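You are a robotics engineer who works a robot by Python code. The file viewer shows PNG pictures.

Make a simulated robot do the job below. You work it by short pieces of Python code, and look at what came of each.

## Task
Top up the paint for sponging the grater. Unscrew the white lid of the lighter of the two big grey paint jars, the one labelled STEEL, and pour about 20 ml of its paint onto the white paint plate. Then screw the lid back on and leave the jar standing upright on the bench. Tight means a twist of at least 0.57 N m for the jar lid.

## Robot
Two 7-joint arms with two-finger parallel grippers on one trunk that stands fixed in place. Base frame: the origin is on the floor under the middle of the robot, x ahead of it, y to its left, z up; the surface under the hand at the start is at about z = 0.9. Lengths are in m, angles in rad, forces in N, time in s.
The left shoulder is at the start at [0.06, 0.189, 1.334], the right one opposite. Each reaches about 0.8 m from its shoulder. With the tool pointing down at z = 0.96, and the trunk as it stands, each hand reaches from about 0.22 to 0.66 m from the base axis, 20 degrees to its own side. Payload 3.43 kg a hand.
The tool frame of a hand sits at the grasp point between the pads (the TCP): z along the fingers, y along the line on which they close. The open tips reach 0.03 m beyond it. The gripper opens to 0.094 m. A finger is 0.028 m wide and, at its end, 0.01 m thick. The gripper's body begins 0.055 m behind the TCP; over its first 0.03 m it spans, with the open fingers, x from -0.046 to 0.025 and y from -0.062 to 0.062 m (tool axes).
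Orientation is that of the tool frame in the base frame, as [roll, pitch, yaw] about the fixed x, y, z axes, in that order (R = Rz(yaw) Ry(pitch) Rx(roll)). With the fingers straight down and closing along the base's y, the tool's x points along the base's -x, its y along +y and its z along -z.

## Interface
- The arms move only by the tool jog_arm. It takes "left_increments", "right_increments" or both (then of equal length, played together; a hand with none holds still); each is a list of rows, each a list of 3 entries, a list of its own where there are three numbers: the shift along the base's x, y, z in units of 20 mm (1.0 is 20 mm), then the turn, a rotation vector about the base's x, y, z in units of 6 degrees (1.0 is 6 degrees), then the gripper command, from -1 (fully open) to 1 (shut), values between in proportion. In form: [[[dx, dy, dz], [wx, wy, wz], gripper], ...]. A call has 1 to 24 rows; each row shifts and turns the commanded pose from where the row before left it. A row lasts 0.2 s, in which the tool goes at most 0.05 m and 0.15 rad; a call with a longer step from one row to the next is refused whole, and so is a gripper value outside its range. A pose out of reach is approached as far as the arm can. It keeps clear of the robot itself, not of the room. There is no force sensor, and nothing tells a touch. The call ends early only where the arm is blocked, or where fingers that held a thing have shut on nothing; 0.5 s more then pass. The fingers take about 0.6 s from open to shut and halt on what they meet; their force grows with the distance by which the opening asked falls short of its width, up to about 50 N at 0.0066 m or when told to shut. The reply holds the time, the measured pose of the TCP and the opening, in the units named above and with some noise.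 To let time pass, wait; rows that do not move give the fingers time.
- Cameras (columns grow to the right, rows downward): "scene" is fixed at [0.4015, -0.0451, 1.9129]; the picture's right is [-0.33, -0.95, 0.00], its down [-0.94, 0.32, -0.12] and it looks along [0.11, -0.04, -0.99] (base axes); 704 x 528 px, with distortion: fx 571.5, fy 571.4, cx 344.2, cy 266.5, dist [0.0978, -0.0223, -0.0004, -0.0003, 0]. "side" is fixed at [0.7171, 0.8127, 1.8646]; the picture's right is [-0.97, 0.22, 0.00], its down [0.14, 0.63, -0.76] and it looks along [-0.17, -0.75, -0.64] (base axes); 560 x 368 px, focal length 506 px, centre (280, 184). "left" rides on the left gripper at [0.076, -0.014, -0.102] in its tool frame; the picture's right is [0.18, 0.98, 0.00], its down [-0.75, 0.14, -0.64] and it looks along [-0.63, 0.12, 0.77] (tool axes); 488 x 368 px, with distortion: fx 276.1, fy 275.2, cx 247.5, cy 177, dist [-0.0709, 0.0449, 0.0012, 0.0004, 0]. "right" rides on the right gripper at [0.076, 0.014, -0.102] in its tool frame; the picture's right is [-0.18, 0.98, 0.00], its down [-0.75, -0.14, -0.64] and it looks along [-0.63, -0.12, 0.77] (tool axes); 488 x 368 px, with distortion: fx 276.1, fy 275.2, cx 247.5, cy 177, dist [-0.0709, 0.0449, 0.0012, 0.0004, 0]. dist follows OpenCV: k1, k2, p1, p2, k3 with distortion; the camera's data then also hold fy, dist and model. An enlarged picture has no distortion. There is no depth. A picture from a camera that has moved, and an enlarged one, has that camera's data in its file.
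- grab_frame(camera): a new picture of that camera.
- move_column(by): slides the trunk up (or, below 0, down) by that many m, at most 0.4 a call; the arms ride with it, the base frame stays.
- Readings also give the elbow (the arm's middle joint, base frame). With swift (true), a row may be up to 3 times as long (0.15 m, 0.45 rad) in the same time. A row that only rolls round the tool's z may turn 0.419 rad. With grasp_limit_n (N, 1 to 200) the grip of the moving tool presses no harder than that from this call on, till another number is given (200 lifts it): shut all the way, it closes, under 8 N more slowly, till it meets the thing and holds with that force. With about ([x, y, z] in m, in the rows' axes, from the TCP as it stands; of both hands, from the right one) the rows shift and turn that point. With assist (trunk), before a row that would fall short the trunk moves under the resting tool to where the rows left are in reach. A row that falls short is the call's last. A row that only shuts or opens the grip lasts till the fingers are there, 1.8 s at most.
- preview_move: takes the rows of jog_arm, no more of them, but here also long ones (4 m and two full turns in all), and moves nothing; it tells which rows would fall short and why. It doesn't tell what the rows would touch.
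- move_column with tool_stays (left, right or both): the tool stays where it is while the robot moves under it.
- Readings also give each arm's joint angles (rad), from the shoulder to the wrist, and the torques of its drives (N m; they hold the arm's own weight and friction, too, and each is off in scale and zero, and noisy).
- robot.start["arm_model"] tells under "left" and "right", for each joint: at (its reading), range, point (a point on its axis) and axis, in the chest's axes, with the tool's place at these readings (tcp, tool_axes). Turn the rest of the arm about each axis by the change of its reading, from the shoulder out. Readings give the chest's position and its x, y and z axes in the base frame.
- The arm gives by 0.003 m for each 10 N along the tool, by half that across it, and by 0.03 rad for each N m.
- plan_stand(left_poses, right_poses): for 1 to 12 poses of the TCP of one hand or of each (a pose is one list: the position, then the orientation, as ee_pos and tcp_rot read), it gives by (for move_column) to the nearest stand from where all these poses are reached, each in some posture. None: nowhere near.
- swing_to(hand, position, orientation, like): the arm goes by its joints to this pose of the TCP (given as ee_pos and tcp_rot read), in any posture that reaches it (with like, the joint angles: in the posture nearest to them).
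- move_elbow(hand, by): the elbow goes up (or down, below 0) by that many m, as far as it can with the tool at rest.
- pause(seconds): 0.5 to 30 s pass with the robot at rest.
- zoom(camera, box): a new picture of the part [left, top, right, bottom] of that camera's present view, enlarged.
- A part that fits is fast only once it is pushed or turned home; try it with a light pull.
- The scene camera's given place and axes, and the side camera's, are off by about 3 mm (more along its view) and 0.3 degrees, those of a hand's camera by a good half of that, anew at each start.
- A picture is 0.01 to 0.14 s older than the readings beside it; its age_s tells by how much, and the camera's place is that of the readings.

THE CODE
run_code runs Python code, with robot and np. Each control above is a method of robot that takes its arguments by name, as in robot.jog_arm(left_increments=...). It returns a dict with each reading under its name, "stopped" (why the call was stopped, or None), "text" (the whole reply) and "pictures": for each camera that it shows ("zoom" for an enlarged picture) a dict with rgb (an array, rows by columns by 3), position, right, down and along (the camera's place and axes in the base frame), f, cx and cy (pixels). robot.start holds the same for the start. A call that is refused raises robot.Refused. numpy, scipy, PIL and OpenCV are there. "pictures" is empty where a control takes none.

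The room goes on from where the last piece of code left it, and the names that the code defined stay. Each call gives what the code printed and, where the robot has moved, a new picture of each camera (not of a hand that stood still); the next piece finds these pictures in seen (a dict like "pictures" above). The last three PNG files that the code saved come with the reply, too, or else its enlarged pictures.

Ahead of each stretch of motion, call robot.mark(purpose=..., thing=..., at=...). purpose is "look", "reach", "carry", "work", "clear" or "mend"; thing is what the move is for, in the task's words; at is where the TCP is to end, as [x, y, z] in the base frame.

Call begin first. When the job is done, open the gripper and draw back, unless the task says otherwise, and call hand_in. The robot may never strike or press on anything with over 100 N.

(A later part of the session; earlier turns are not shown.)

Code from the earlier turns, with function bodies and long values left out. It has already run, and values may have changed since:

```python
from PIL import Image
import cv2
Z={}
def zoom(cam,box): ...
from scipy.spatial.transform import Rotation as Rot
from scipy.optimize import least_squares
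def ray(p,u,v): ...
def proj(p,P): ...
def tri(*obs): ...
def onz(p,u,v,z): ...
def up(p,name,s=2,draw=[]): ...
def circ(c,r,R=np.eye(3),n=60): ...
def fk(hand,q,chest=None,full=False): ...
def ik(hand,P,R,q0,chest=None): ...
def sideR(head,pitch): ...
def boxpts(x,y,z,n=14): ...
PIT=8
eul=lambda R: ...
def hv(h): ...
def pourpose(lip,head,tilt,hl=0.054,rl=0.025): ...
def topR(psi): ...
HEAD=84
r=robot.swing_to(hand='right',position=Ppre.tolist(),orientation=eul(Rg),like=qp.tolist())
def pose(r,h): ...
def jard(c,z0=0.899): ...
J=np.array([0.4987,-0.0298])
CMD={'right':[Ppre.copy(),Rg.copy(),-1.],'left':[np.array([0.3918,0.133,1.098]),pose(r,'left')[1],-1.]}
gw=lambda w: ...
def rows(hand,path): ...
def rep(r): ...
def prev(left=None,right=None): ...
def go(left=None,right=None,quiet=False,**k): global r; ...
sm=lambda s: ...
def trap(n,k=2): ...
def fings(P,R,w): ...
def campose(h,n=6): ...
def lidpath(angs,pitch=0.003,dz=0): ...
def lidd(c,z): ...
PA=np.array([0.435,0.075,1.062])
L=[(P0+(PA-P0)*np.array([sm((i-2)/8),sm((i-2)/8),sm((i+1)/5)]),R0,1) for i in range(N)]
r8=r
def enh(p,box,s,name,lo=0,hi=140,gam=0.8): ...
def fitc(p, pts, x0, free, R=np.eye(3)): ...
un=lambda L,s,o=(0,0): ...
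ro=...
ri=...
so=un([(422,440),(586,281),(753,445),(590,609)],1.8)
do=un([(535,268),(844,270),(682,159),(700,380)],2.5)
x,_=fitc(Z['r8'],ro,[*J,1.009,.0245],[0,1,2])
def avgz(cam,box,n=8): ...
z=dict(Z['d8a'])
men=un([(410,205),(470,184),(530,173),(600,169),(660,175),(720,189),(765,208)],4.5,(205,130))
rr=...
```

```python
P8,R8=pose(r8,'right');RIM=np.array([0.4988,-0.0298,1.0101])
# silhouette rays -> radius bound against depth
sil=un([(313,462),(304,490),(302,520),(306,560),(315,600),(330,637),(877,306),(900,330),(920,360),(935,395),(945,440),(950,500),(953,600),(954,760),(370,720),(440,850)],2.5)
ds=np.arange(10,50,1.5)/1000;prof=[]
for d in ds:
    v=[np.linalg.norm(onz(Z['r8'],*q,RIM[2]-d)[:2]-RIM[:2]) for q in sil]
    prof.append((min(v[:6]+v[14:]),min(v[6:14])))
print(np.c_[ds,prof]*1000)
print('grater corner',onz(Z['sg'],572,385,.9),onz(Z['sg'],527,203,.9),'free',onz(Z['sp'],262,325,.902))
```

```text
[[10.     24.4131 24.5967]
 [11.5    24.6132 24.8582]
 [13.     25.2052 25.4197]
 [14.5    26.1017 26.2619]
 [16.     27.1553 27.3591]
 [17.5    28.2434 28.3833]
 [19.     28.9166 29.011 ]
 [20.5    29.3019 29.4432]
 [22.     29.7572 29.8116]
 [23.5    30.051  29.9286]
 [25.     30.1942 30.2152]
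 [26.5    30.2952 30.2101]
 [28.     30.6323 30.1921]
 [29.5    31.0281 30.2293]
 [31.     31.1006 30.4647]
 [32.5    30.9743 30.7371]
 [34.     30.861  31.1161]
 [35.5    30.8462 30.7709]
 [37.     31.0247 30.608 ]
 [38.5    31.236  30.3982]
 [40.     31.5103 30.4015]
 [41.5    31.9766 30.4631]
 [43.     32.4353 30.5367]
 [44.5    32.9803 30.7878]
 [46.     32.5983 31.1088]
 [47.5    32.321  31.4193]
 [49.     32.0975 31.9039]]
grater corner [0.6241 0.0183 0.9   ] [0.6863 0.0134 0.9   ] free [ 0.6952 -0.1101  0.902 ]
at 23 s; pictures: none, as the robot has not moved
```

```python
from scipy.optimize import brentq
PD=np.array([0,13,16,19,22,26,30,102,106.5]);PR=np.array([23.25,23.25,25.5,27.5,28.5,29.1,29.3,29.3,26.5])
dd=np.arange(0.025,106.5,0.05);rr_=np.interp(dd,PD,PR)
def vol(tilt,d0):
    # free surface crosses the axis at depth d0 (mm); ml
    if tilt<1e-3: return float((np.pi*rr_**2*(dd>d0)).sum()*.05/1000)
    u=np.clip((d0-dd)/np.tan(np.radians(tilt))/rr_,-1,1)
    return float((rr_**2*(np.arccos(u)-u*np.sqrt(1-u*u))).sum()*.05/1000)
def volh(tilt,h): t=np.radians(tilt);return vol(tilt,23.25*np.tan(t)-h/np.cos(t))
print(vol(0,43),vol(0,44),vol(0,0))
for t in range(56,76,1): print(t,[round(volh(t,h),1) for h in (0,1,2,3,4)])
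rimT=R8.T@(RIM-P8);axT=R8.T@np.array([0,0,1.]);print(rimT,axT)
def jarR(head,tilt): return Rot.from_rotvec(hv(head)*np.radians(tilt)).as_matrix()@sideR(head,PIT)
def lippose(lip,head,tilt):
    R=jarR(head,tilt);return np.array(lip)-R@(rimT+[0,.0245,0]),R
print('tool y',sideR(45,8)[:,1])
LIP=np.array([0.690,-0.114,0.985]);HP=46
Pe,Re=lippose(LIP,HP,66);print(Pe,lippose(LIP+[0,0,.006],HP,57)[0])
P57,R57=lippose(LIP+[0,0,.006],HP,57)
P0=CMD['right'][0].copy();N=24;Rr_=[]
for i in range(N):
    s=sm((i-1)/16);u=sm((i+1)/6);tl=57*sm((i-6)/17)
    Rr_.append((P0+(P57-P0)*[s,sm((i-1)/13),u],jarR(HEAD+(HP-HEAD)*s,tl),1))
def jarpts(P,R):
    a=R@axT;e1=R[:,1];B=np.c_[e1,np.cross(a,e1),a];c=P+R@rimT
    return np.vstack([circ(c-a*d,rad,B,36) for d,rad in ((0,.0245),(.026,.0305),(.109,.0305))])
HG=np.vstack([boxpts([-.014,.014],[-.05,.05],[-.05,.03]),boxpts([-.025,.025],[-.047,.047],[-.1,-.055]),boxpts([-.046,-.02],[-.017,.017],[-.097,-.058]),boxpts([-.035,.035],[-.035,.035],[-.24,-.1])])
q=np.array(r['right_joint angles']);ch=np.array(r['chest position'])
for P,R,_ in Rr_+[(Pe,Re,1)]:
    A=np.vstack([jarpts(P,R),P+HG@R.T]);dg=np.linalg.norm(A-np.clip(A,[.62,.011,.9],[.70,.115,1.1]),axis=1).min()
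    q,e,er=ik('right',P,R,q,ch)
    print(P.round(3),A[:,2].min().round(3),dg.round(3),q.round(2))
t=prev(None,Rr_)
```

```text
170.13827401442128 167.441248137241 268.0297438248303
56 [187.7, 191.8, 195.9, 200.0, 203.9]
57 [184.1, 188.4, 192.6, 196.8, 200.8]
58 [180.4, 184.8, 189.1, 193.4, 197.6]
59 [176.4, 181.0, 185.4, 189.9, 194.2]
60 [172.2, 176.9, 181.5, 186.1, 190.6]
61 [167.7, 172.6, 177.4, 182.1, 186.7]
62 [162.9, 168.0, 172.9, 177.8, 182.6]
63 [157.8, 163.0, 168.2, 173.3, 178.2]
64 [152.4, 157.8, 163.1, 168.4, 173.5]
65 [146.8, 152.3, 157.7, 163.1, 168.5]
66 [140.9, 146.5, 152.1, 157.6, 163.1]
67 [134.9, 140.5, 146.2, 151.9, 157.5]
68 [128.8, 134.5, 140.2, 145.9, 151.7]
69 [122.7, 128.4, 134.1, 139.9, 145.7]
70 [116.6, 122.3, 128.0, 133.8, 139.6]
71 [110.5, 116.2, 121.9, 127.7, 133.5]
72 [104.4, 110.1, 115.8, 121.5, 127.4]
73 [98.4, 104.0, 109.7, 115.4, 121.2]
74 [92.4, 97.9, 103.6, 109.3, 115.1]
75 [86.5, 92.0, 97.6, 103.2, 109.0]
[ 0.053   0.0004 -0.0146] [ 0.9904 -0.0022 -0.1383]
tool y [ 0.7071 -0.7071  0.    ]
[ 0.6518 -0.0673  0.9856] [ 0.6522 -0.0678  0.9822]
[ 0.499 -0.024  0.957] 0.903 0.068 [ 0.09  1.23  0.63  0.93 -1.6  -1.43 -2.79]
[ 0.499 -0.024  0.962] 0.908 0.068 [ 0.09  1.21  0.63  0.94 -1.6  -1.43 -2.79]
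[ 0.501 -0.025  0.969] 0.914 0.066 [ 0.09  1.19  0.64  0.96 -1.6  -1.43 -2.78]
[ 0.506 -0.027  0.975] 0.921 0.062 [ 0.09  1.16  0.64  0.98 -1.58 -1.43 -2.78]
[ 0.513 -0.03   0.98 ] 0.926 0.055 [ 0.1   1.15  0.64  0.99 -1.56 -1.42 -2.78]
[ 0.523 -0.034  0.982] 0.928 0.048 [ 0.1   1.15  0.64  0.99 -1.52 -1.4  -2.77]
[ 0.535 -0.038  0.982] 0.928 0.043 [ 0.11  1.15  0.64  0.98 -1.48 -1.39 -2.77]
[ 0.548 -0.043  0.982] 0.927 0.042 [ 0.11  1.16  0.63  0.97 -1.44 -1.37 -2.75]
[ 0.562 -0.048  0.982] 0.927 0.045 [ 0.11  1.17  0.62  0.96 -1.39 -1.34 -2.71]
[ 0.576 -0.053  0.982] 0.925 0.045 [ 0.11  1.18  0.6   0.95 -1.34 -1.32 -2.66]
[ 0.59  -0.058  0.982] 0.924 0.043 [ 0.11  1.2   0.58  0.94 -1.29 -1.3  -2.6 ]
[ 0.604 -0.062  0.982] 0.922 0.039 [ 0.11  1.22  0.56  0.93 -1.24 -1.27 -2.52]
[ 0.617 -0.065  0.982] 0.921 0.032 [ 0.1   1.24  0.54  0.92 -1.2  -1.25 -2.44]
[ 0.628 -0.067  0.982] 0.92 0.027 [ 0.1   1.26  0.51  0.9  -1.16 -1.23 -2.35]
[ 0.638 -0.068  0.982] 0.92 0.024 [ 0.09  1.29  0.49  0.89 -1.12 -1.21 -2.25]
[ 0.646 -0.068  0.982] 0.919 0.023 [ 0.08  1.31  0.46  0.88 -1.1  -1.2  -2.16]
[ 0.651 -0.068  0.982] 0.92 0.023 [ 0.08  1.33  0.44  0.87 -1.08 -1.2  -2.07]
[ 0.652 -0.068  0.982] 0.921 0.024 [ 0.08  1.34  0.43  0.87 -1.08 -1.2  -1.98]
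[ 0.652 -0.068  0.982] 0.922 0.025 [ 0.08  1.36  0.41  0.87 -1.09 -1.21 -1.9 ]
[ 0.652 -0.068  0.982] 0.923 0.027 [ 0.09  1.37  0.4   0.87 -1.1  -1.22 -1.83]
[ 0.652 -0.068  0.982] 0.924 0.028 [ 0.09  1.38  0.39  0.86 -1.1  -1.23 -1.77]
[ 0.652 -0.068  0.982] 0.925 0.028 [ 0.09  1.39  0.38  0.86 -1.1  -1.23 -1.73]
[ 0.652 -0.068  0.982] 0.926 0.028 [ 0.09  1.39  0.37  0.86 -1.1  -1.24 -1.7 ]
[ 0.652 -0.068  0.982] 0.926 0.028 [ 0.09  1.4   0.37  0.86 -1.1  -1.24 -1.69]
[ 0.652 -0.067  0.986] 0.933 0.025 [ 0.09  1.41  0.35  0.87 -1.11 -1.26 -1.53]
every row is in reach
at 23 s; pictures: scene, side
```

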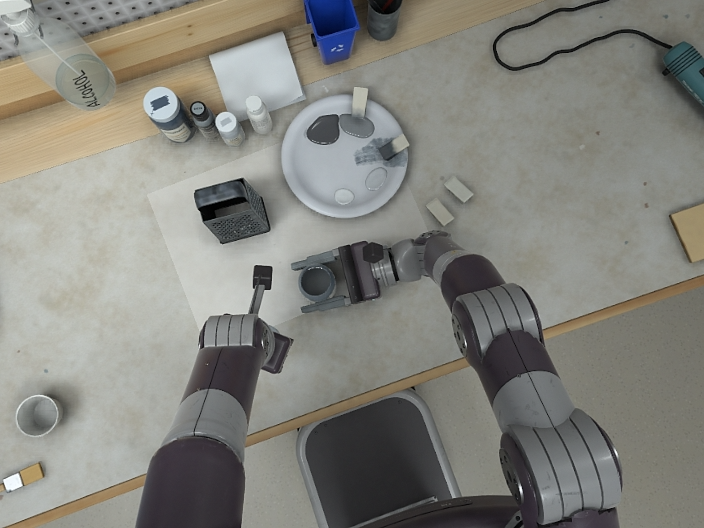

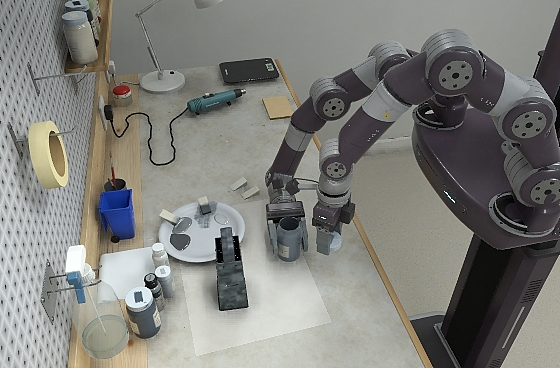

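```python
LIP=np.array([0.688,-0.119,1.001])
P57,R57=lippose(LIP,HP,57)
HOME_R=[CMD['right'][0].copy(),CMD['right'][1].copy()]
P0=CMD['right'][0].copy();N=24;Rr_=[]
for i in range(N):
    s=sm((i-1)/16);u=sm((i+1)/7);tl=57*sm((i-6)/17)
    Rr_.append((P0+(P57-P0)*[s,sm((i-1)/13),u]+[0,0,0.006*u*(1-sm((i-15)/8))],jarR(HEAD+(HP-HEAD)*s,tl),1))
print([np.vstack([jarpts(P,R),P+HG@R.T])[:,2].min().round(3) for P,R,_ in Rr_])
Z['sp0']=robot.zoom(camera='scene',box=[255,95,445,240])['pictures']['zoom']
robot.mark(purpose='carry',thing='STEEL paint jar',at=P57.tolist())
go(None,Rr_)
def look(tag):
    Z['s'+tag]=robot.zoom(camera='scene',box=[255,95,445,240])['pictures']['zoom']
    Z['d'+tag]=robot.zoom(camera='side',box=[155,175,275,265])['pictures']['zoom']
    Z['r'+tag]=robot.zoom(camera='right',box=[80,0,380,230])['pictures']['zoom']
    Z['R'+tag]=r
    P,R=pose(r,'right');print('tilt',np.degrees(np.arccos((R@axT)[2])).round(2),'lip',P+R@(rimT+[0,.0245,0]))
    up(Z['s'+tag],'a.png',1.5);up(Z['d'+tag],'b.png',2);enh(Z['r'+tag],[0,0,488,372],2.5,'c.png',0,200,0.7)
look('9')
```

```text
[np.float64(0.903), np.float64(0.909), np.float64(0.918), np.float64(0.927), np.float64(0.935), np.float64(0.941), np.float64(0.944), np.float64(0.943), np.float64(0.943), np.float64(0.941), np.float64(0.94), np.float64(0.938), np.float64(0.937), np.float64(0.936), np.float64(0.936), np.float64(0.935), np.float64(0.936), np.float64(0.936), np.float64(0.936), np.float64(0.936), np.float64(0.936), np.float64(0.936), np.float64(0.936), np.float64(0.936)]
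t 27.8 stopped None chest [0.0041, -0.0, 1.253]
left [0.4335 0.0758 1.0617] err mm [-1.5  0.8 -0.3] rot deg [ 0.28  0.37 -0.14] w 0.0539 
   q [-0.297, 0.494, 0.312, 1.768, -0.005, 0.571, 2.726] tq [1.58, -7.37, -9.86, -4.47, 0.1, 0.06, -0.11]
right [ 0.6506 -0.0726  0.9916] err mm [ 0.4  0.2 -0.6] rot deg [-0.11  0.19 -0.07] w 0.0629 
   q [0.098, 1.335, 0.412, 0.885, -1.112, -1.243, -1.688] tq [0.14, -19.62, -8.4, -2.39, 0.81, -1.01, 0.0]
tilt 56.94 lip [ 0.6883 -0.1189  1.0003]
at 28 s; pictures: scene, right, side, a.png, b.png, c.png
```

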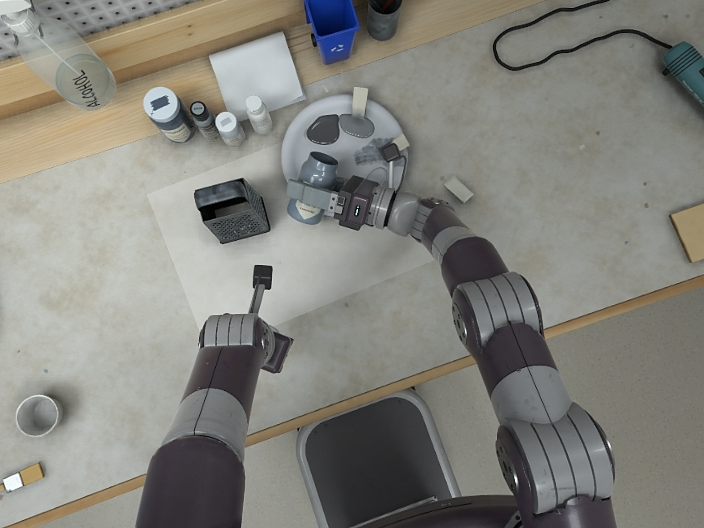

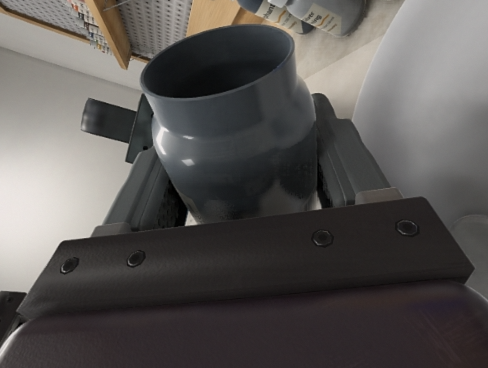

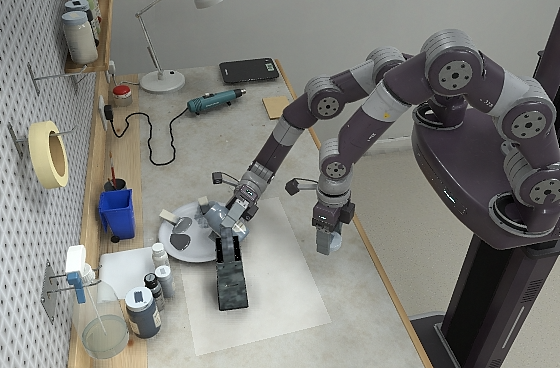

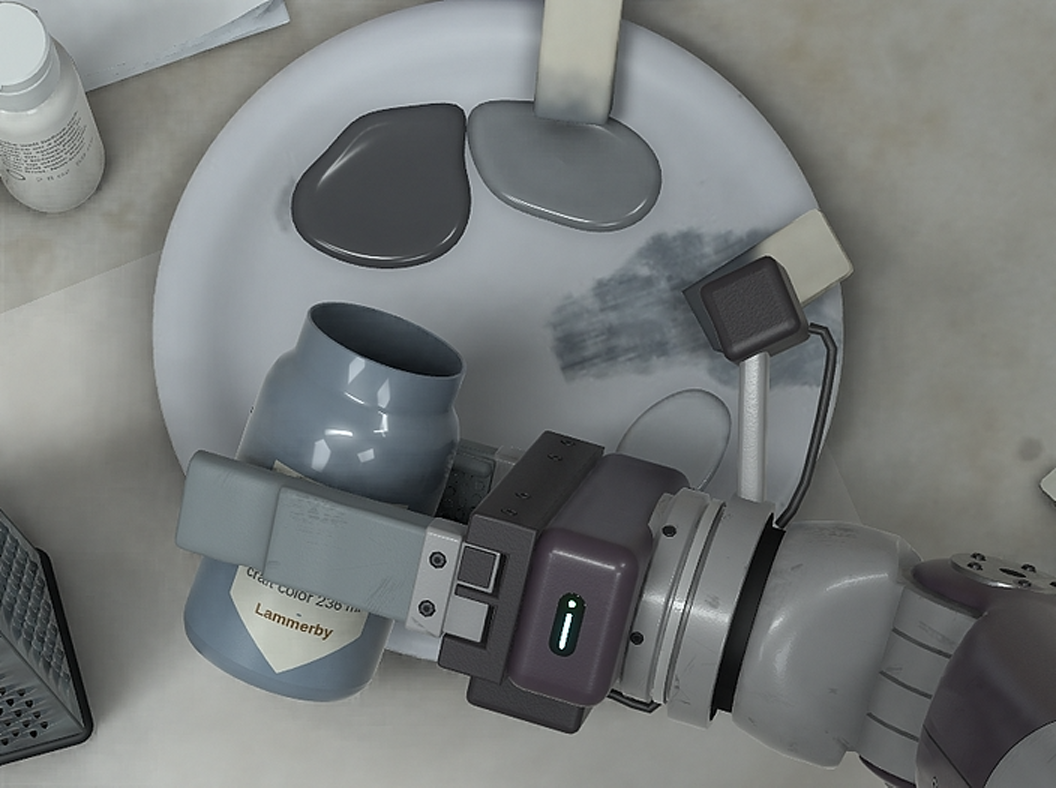

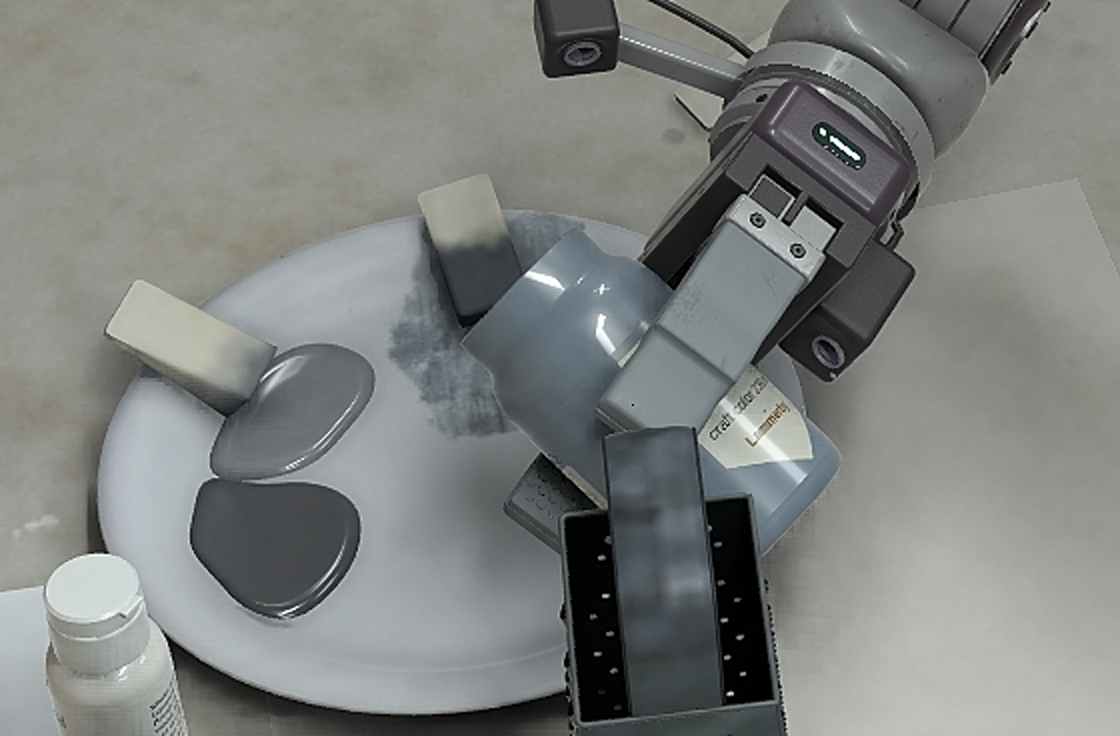

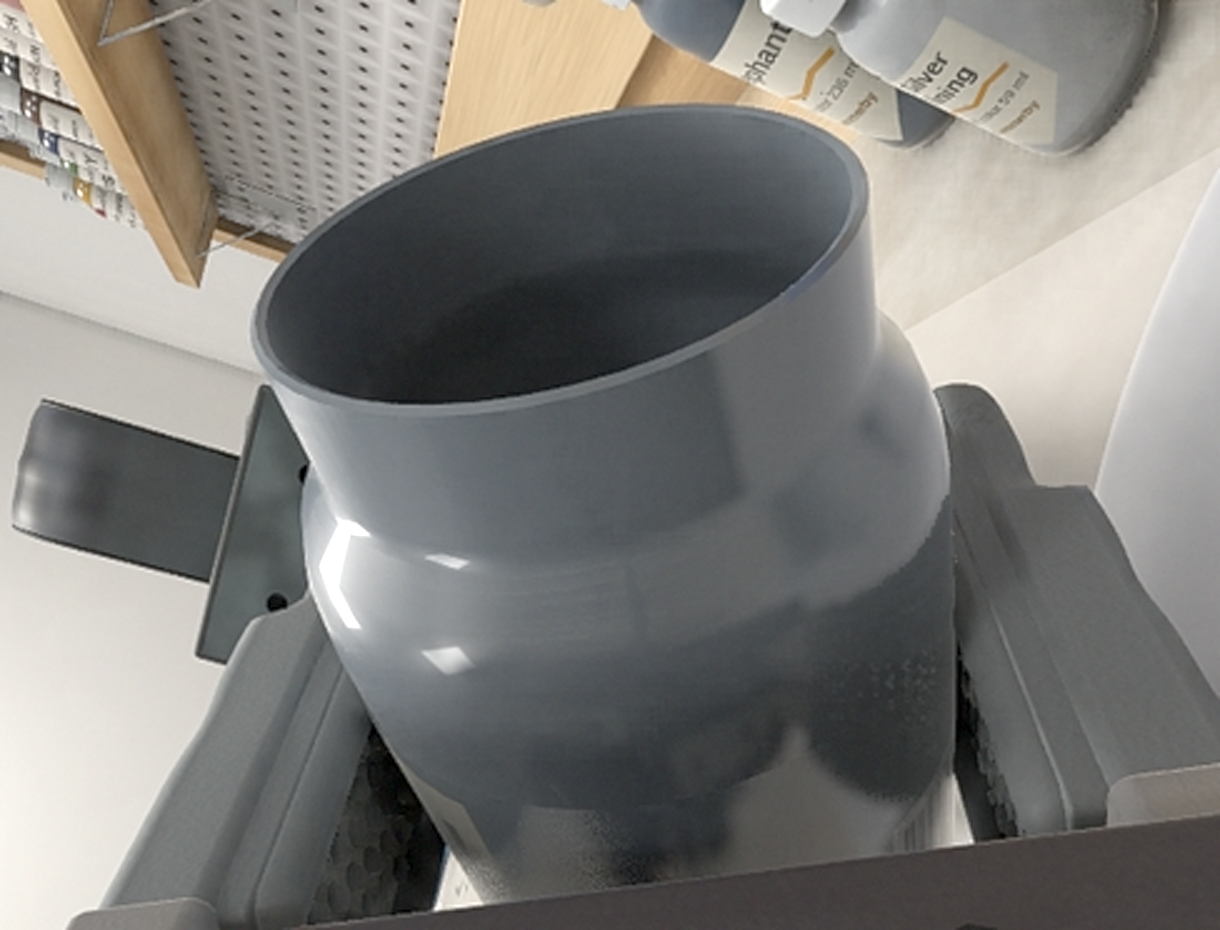

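```python
def edge(rr,V=None,h=None):
    P,R=pose(rr,'right');a=R@axT;tilt=np.degrees(np.arccos(a[2]));t=np.radians(tilt)
    e1=np.array([0,0,-1.])+a*a[2];e1/=np.linalg.norm(e1);e2=np.cross(a,e1);c=P+R@rimT
    d0=brentq(lambda d:vol(tilt,d)-V,0,200) if V else 23.25*np.tan(t)-h/np.cos(t)
    out=[]
    for d in np.arange(0,30,0.4):
        rad=np.interp(d,PD,PR);u=(d0-d)/np.tan(t)
        if abs(u)<rad:
            for s in (1,-1): out.append(c+(-a*d+e1*u+e2*s*np.sqrt(rad**2-u*u))/1000)
    return np.array(out)
def enh2(p,box,s,name,draw,lo=0,hi=140,gam=0.8):
    im=p['rgb'][box[1]:box[3],box[0]:box[2]].astype(np.float32)
    im=cv2.resize(im,None,fx=s,fy=s,interpolation=cv2.INTER_CUBIC)
    im=(np.clip((im-lo)/(hi-lo),0,1)**gam*255).astype(np.uint8);im0=im.copy()
    for P,c in draw:
        for a in (proj(p,P)-box[:2]+.5)*s-.5: cv2.circle(im,(int(round(a[0])),int(round(a[1]))),1,c,-1)
    Image.fromarray(np.hstack([im0,im])).save(name)
Z['s9b']=zoom('scene',[270,125,386,212])
dr=[(edge(r,169),(255,0,0))]
enh2(Z['r9'],[220,30,370,170],5,'a.png',dr,10,110);enh2(Z['s9b'],[220,140,420,300],3.8,'b.png',dr,10,110)
```

```text
scene [270, 125, 386, 212] 3475.0 450.1 854.9 (525, 704, 3)
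at 32 s; pictures: a.png, b.png
```

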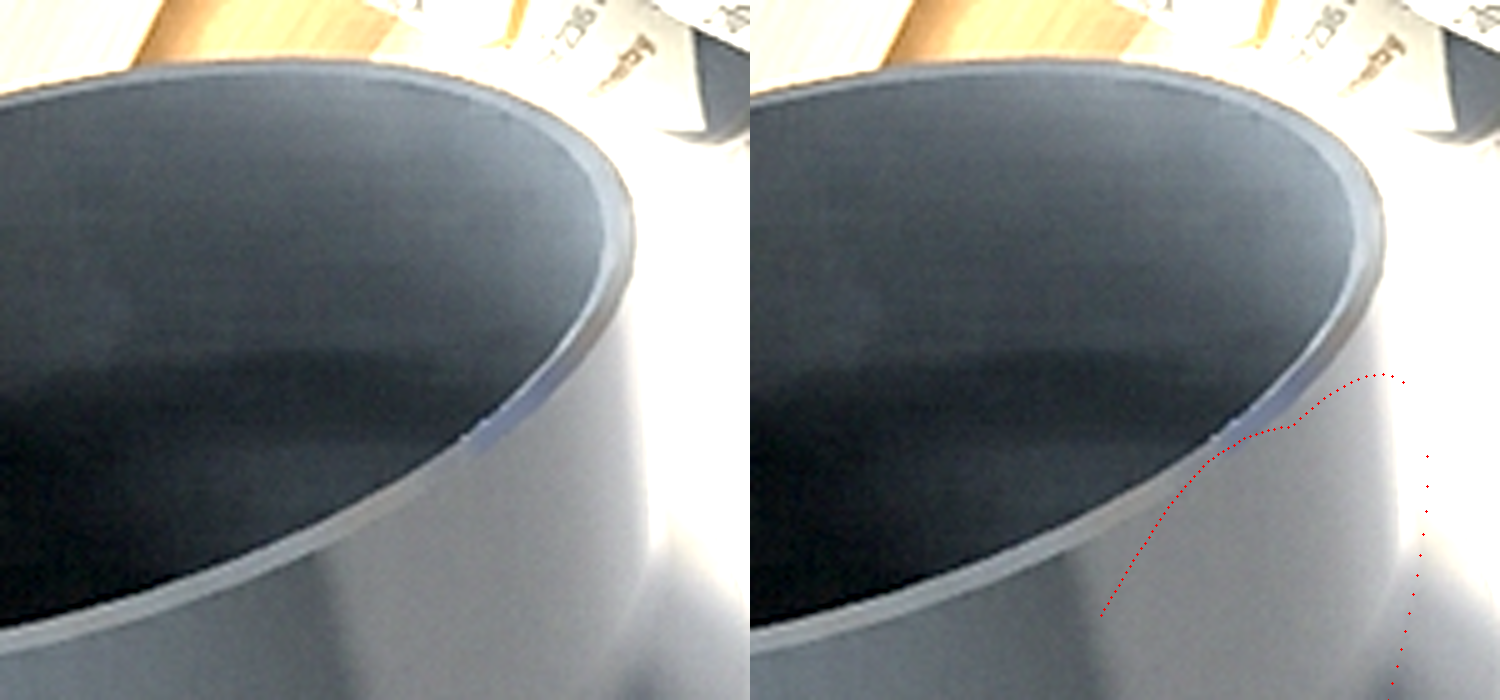

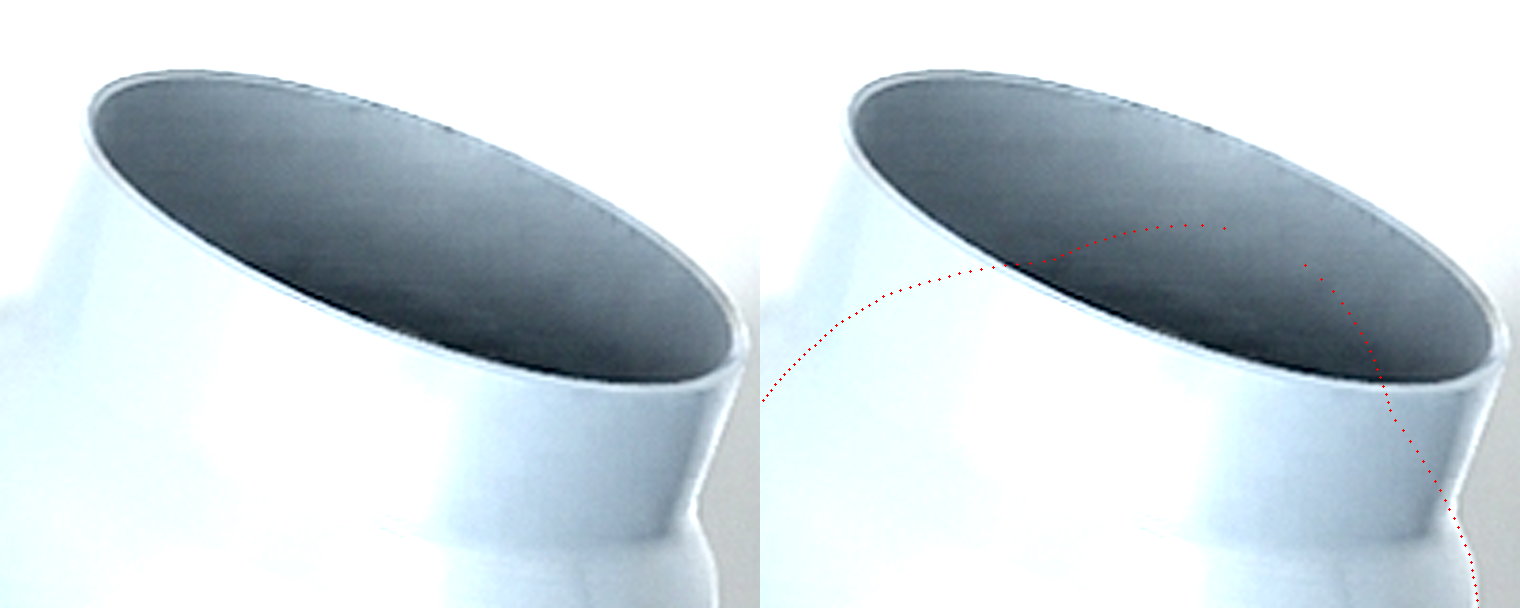

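```python
TILT=57.
def lipz(t): return np.array([LIP[0],LIP[1],1.001-0.0009*(t-57)])
def tilt_to(t,n):
    global TILT
    ts=TILT+(t-TILT)*np.arange(1,n+1)/n
    go(None,[(*lippose(lipz(a),HP,a),1) for a in ts]);TILT=t
def look2(tag,V=169):
    Z['sb'+tag]=robot.zoom(camera='scene',box=[270,125,386,212])['pictures']['zoom']
    Z['d'+tag]=robot.zoom(camera='side',box=[155,175,275,265])['pictures']['zoom']
    Z['r'+tag]=robot.zoom(camera='right',box=[80,0,380,230])['pictures']['zoom']
    Z['R'+tag]=r
    P,R=pose(r,'right');print('tilt',np.degrees(np.arccos((R@axT)[2])).round(2),'lip',P+R@(rimT+[0,.0245,0]))
    dr=[(edge(r,V),(255,0,0))]
    enh2(Z['r'+tag],[220,30,370,170],5,'a.png',dr,10,130);enh2(Z['sb'+tag],[220,130,420,290],3.8,'b.png',dr,10,130);up(Z['d'+tag],'c.png',1.8)
robot.mark(purpose='work',thing='pour STEEL paint onto the white paint plate',at=lippose(lipz(66),HP,66)[0].tolist())
tilt_to(61,5);look2('10')
```

```text
t 33.6 stopped None chest [0.0042, -0.0001, 1.253]
left [0.4336 0.0758 1.0616] err mm [-1.4  0.8 -0.4] rot deg [ 0.28  0.37 -0.14] w 0.0539 
   q [-0.297, 0.494, 0.312, 1.766, -0.005, 0.571, 2.726] tq [1.56, -7.29, -9.83, -4.6, 0.01, 0.02, -0.11]
right [ 0.6497 -0.0731  0.992 ] err mm [-0.2 -0.7 -0.8] rot deg [-0.08 -0.1  -0.03] w 0.0629 
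   q [0.099, 1.344, 0.403, 0.885, -1.112, -1.257, -1.625] tq [-0.27, -19.86, -8.33, -2.4, 0.81, -1.09, 0.0]
tilt 60.75 lip [ 0.6878 -0.1197  0.9968]
at 34 s; pictures: scene, right, side, a.png, b.png, c.png
```

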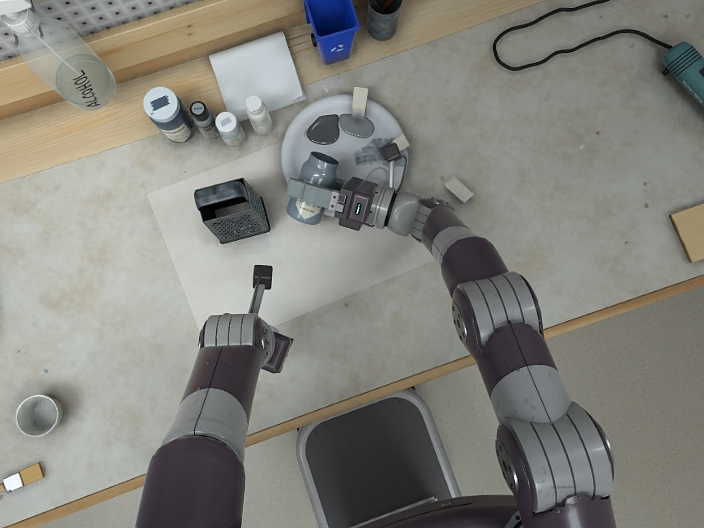

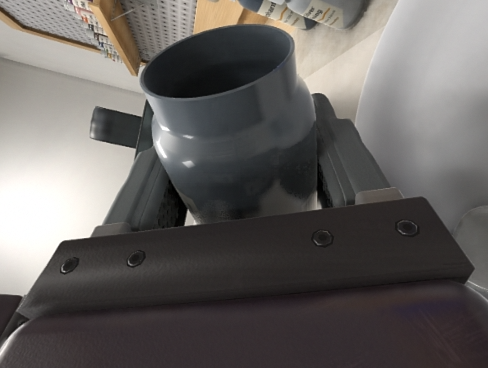

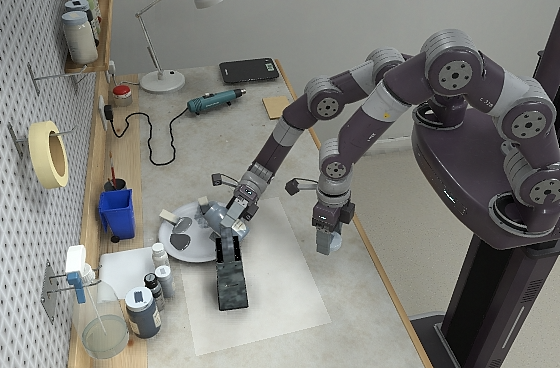

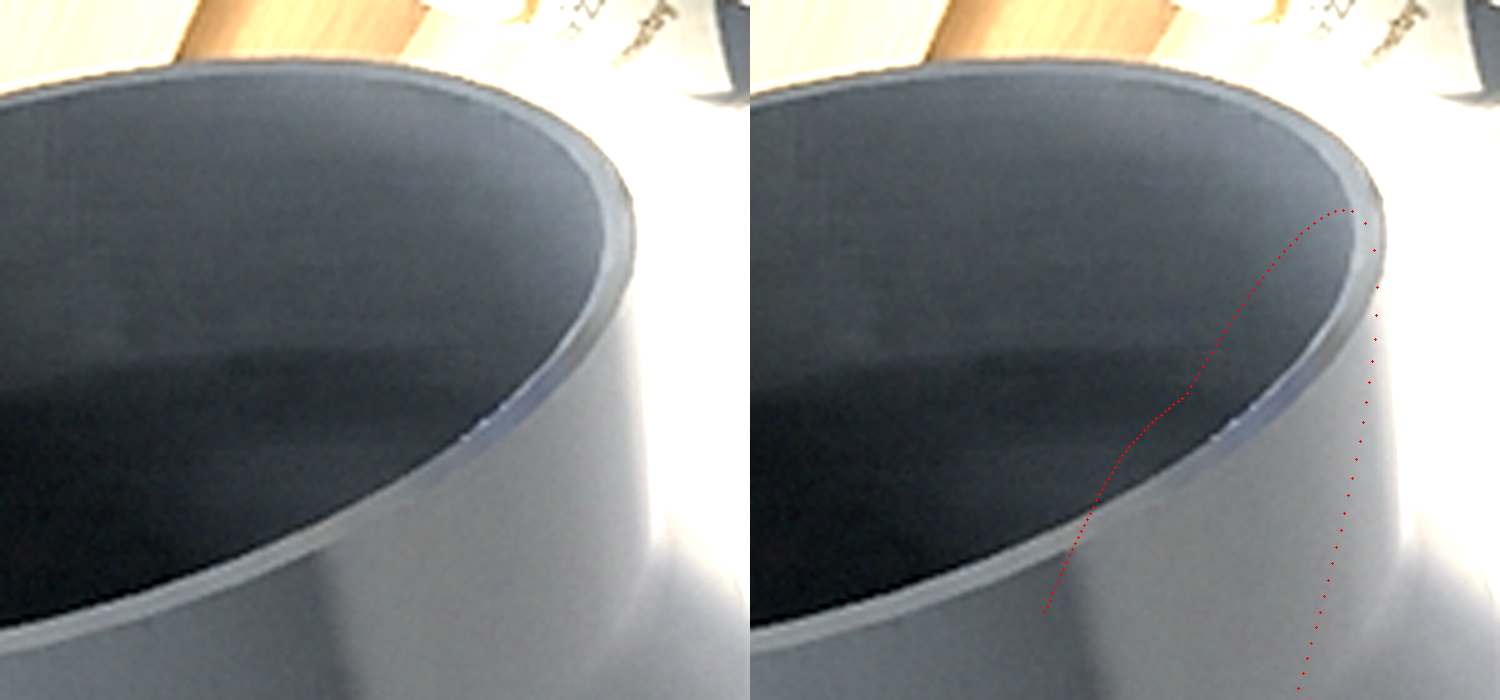

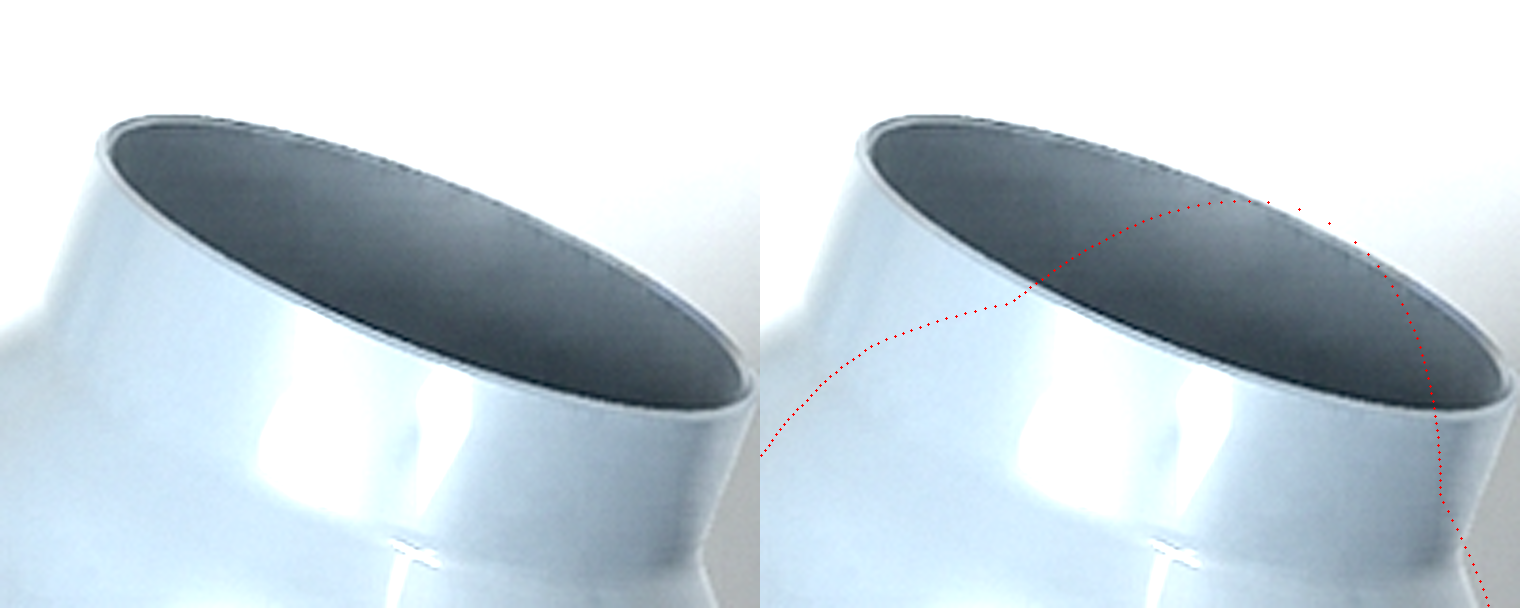

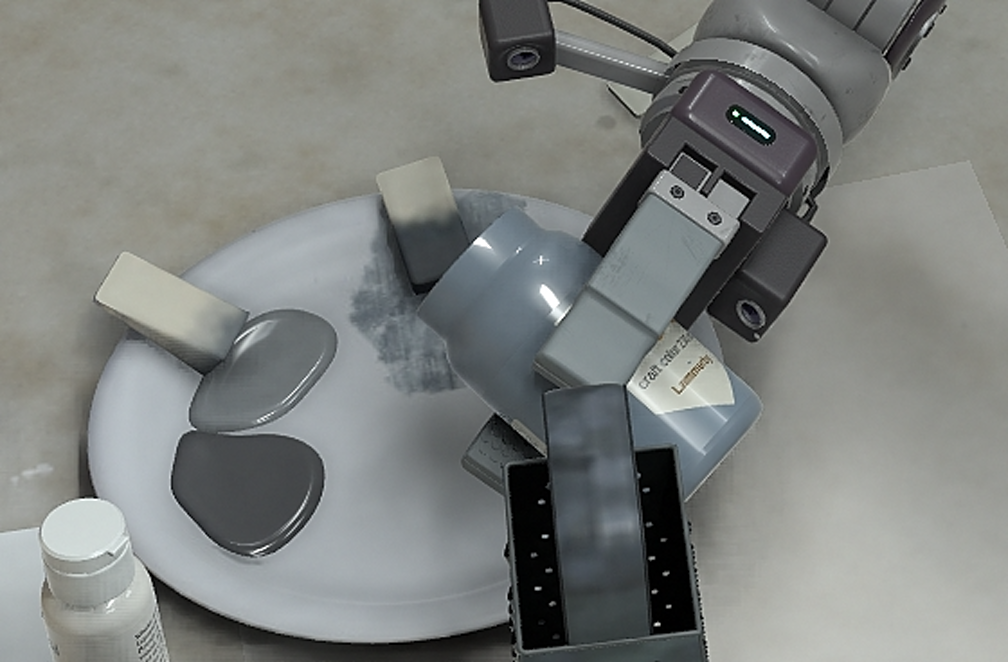

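```python
look2('11')
```

```text
tilt 60.75 lip [ 0.6878 -0.1197  0.9968]
at 36 s; pictures: a.png, b.png, c.png
```

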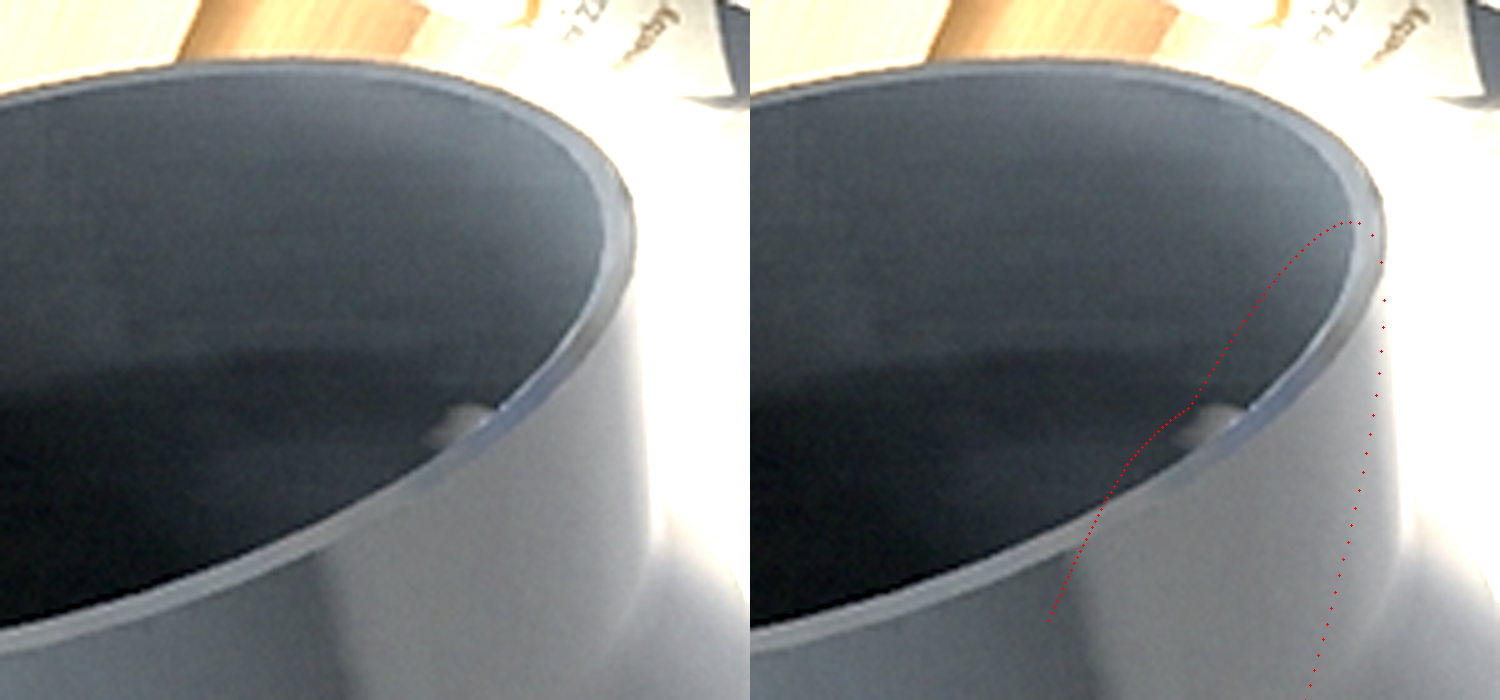

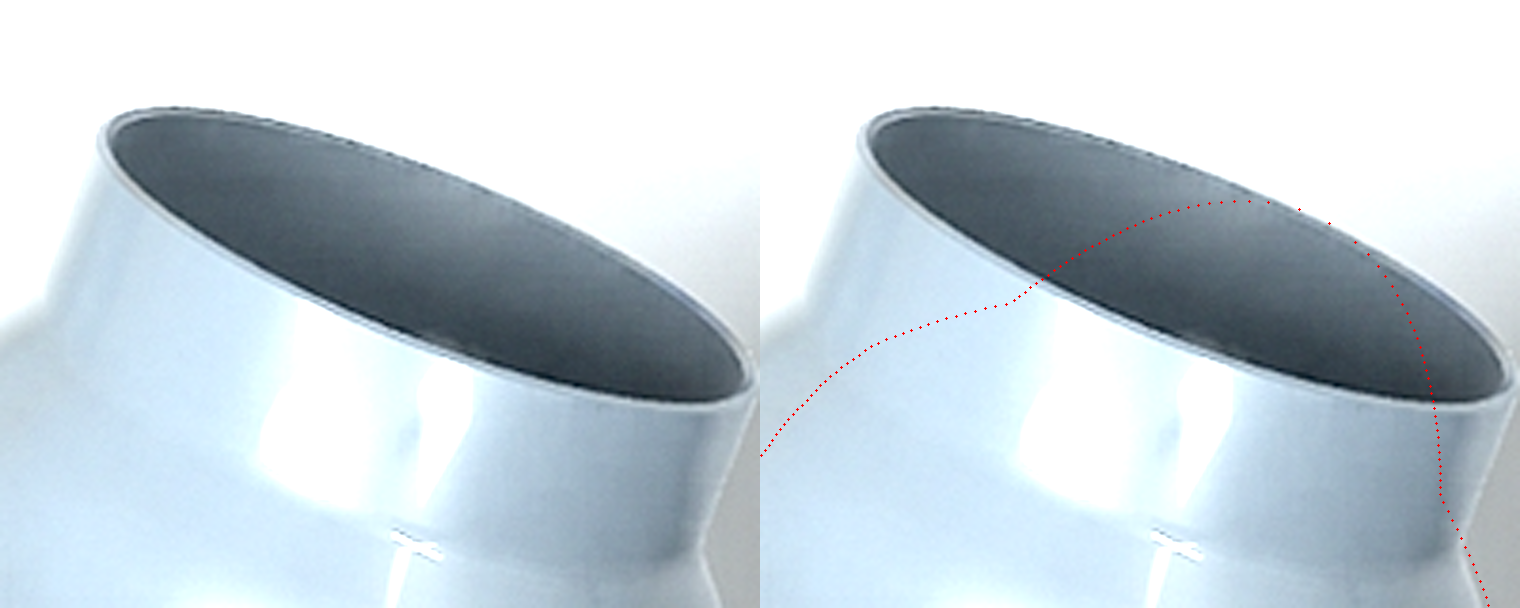

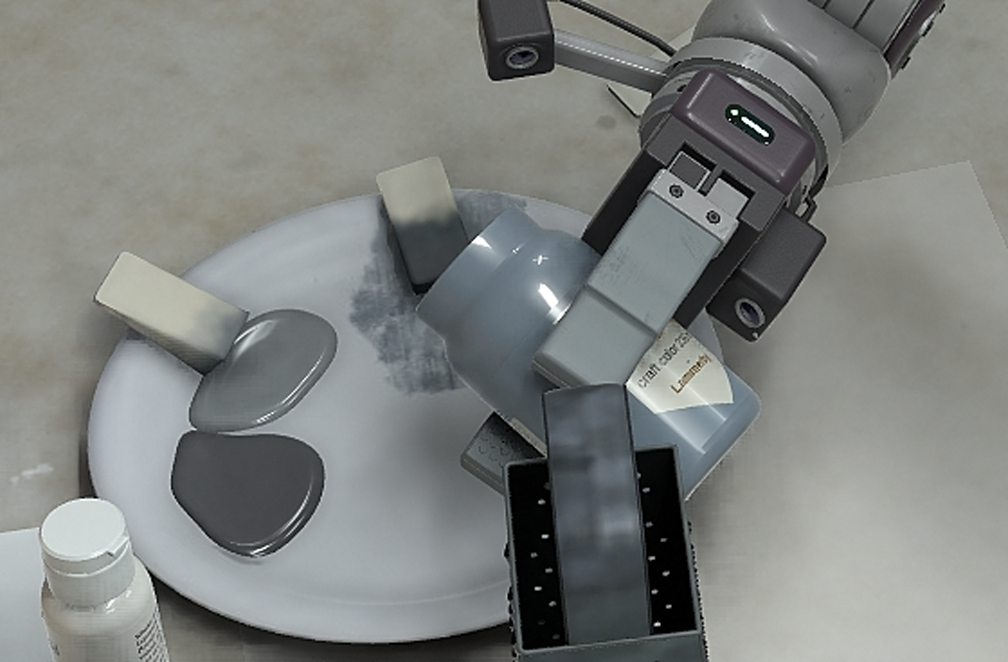

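```python
tilt_to(65,6);r=robot.pause(seconds=1.0);look2('12')
```

```text
t 38.0 stopped None chest [0.0041, -0.0001, 1.253]
left [0.4336 0.0758 1.0617] err mm [-1.4  0.8 -0.3] rot deg [ 0.28  0.37 -0.14] w 0.0539 
   q [-0.297, 0.494, 0.312, 1.766, -0.005, 0.571, 2.726] tq [1.56, -7.06, -9.68, -5.14, 0.04, 0.03, -0.11]
right [ 0.6509 -0.0726  0.9931] err mm [ 1.1 -0.3 -0.3] rot deg [-0.06 -0.04 -0.  ] w 0.0629 
   q [0.101, 1.354, 0.391, 0.883, -1.115, -1.264, -1.552] tq [-0.09, -19.98, -8.21, -2.17, 0.83, -1.08, 0.04]
tilt 64.81 lip [ 0.689  -0.1192  0.9936]
at 39 s; pictures: scene, right, side, a.png, b.png, c.png
```

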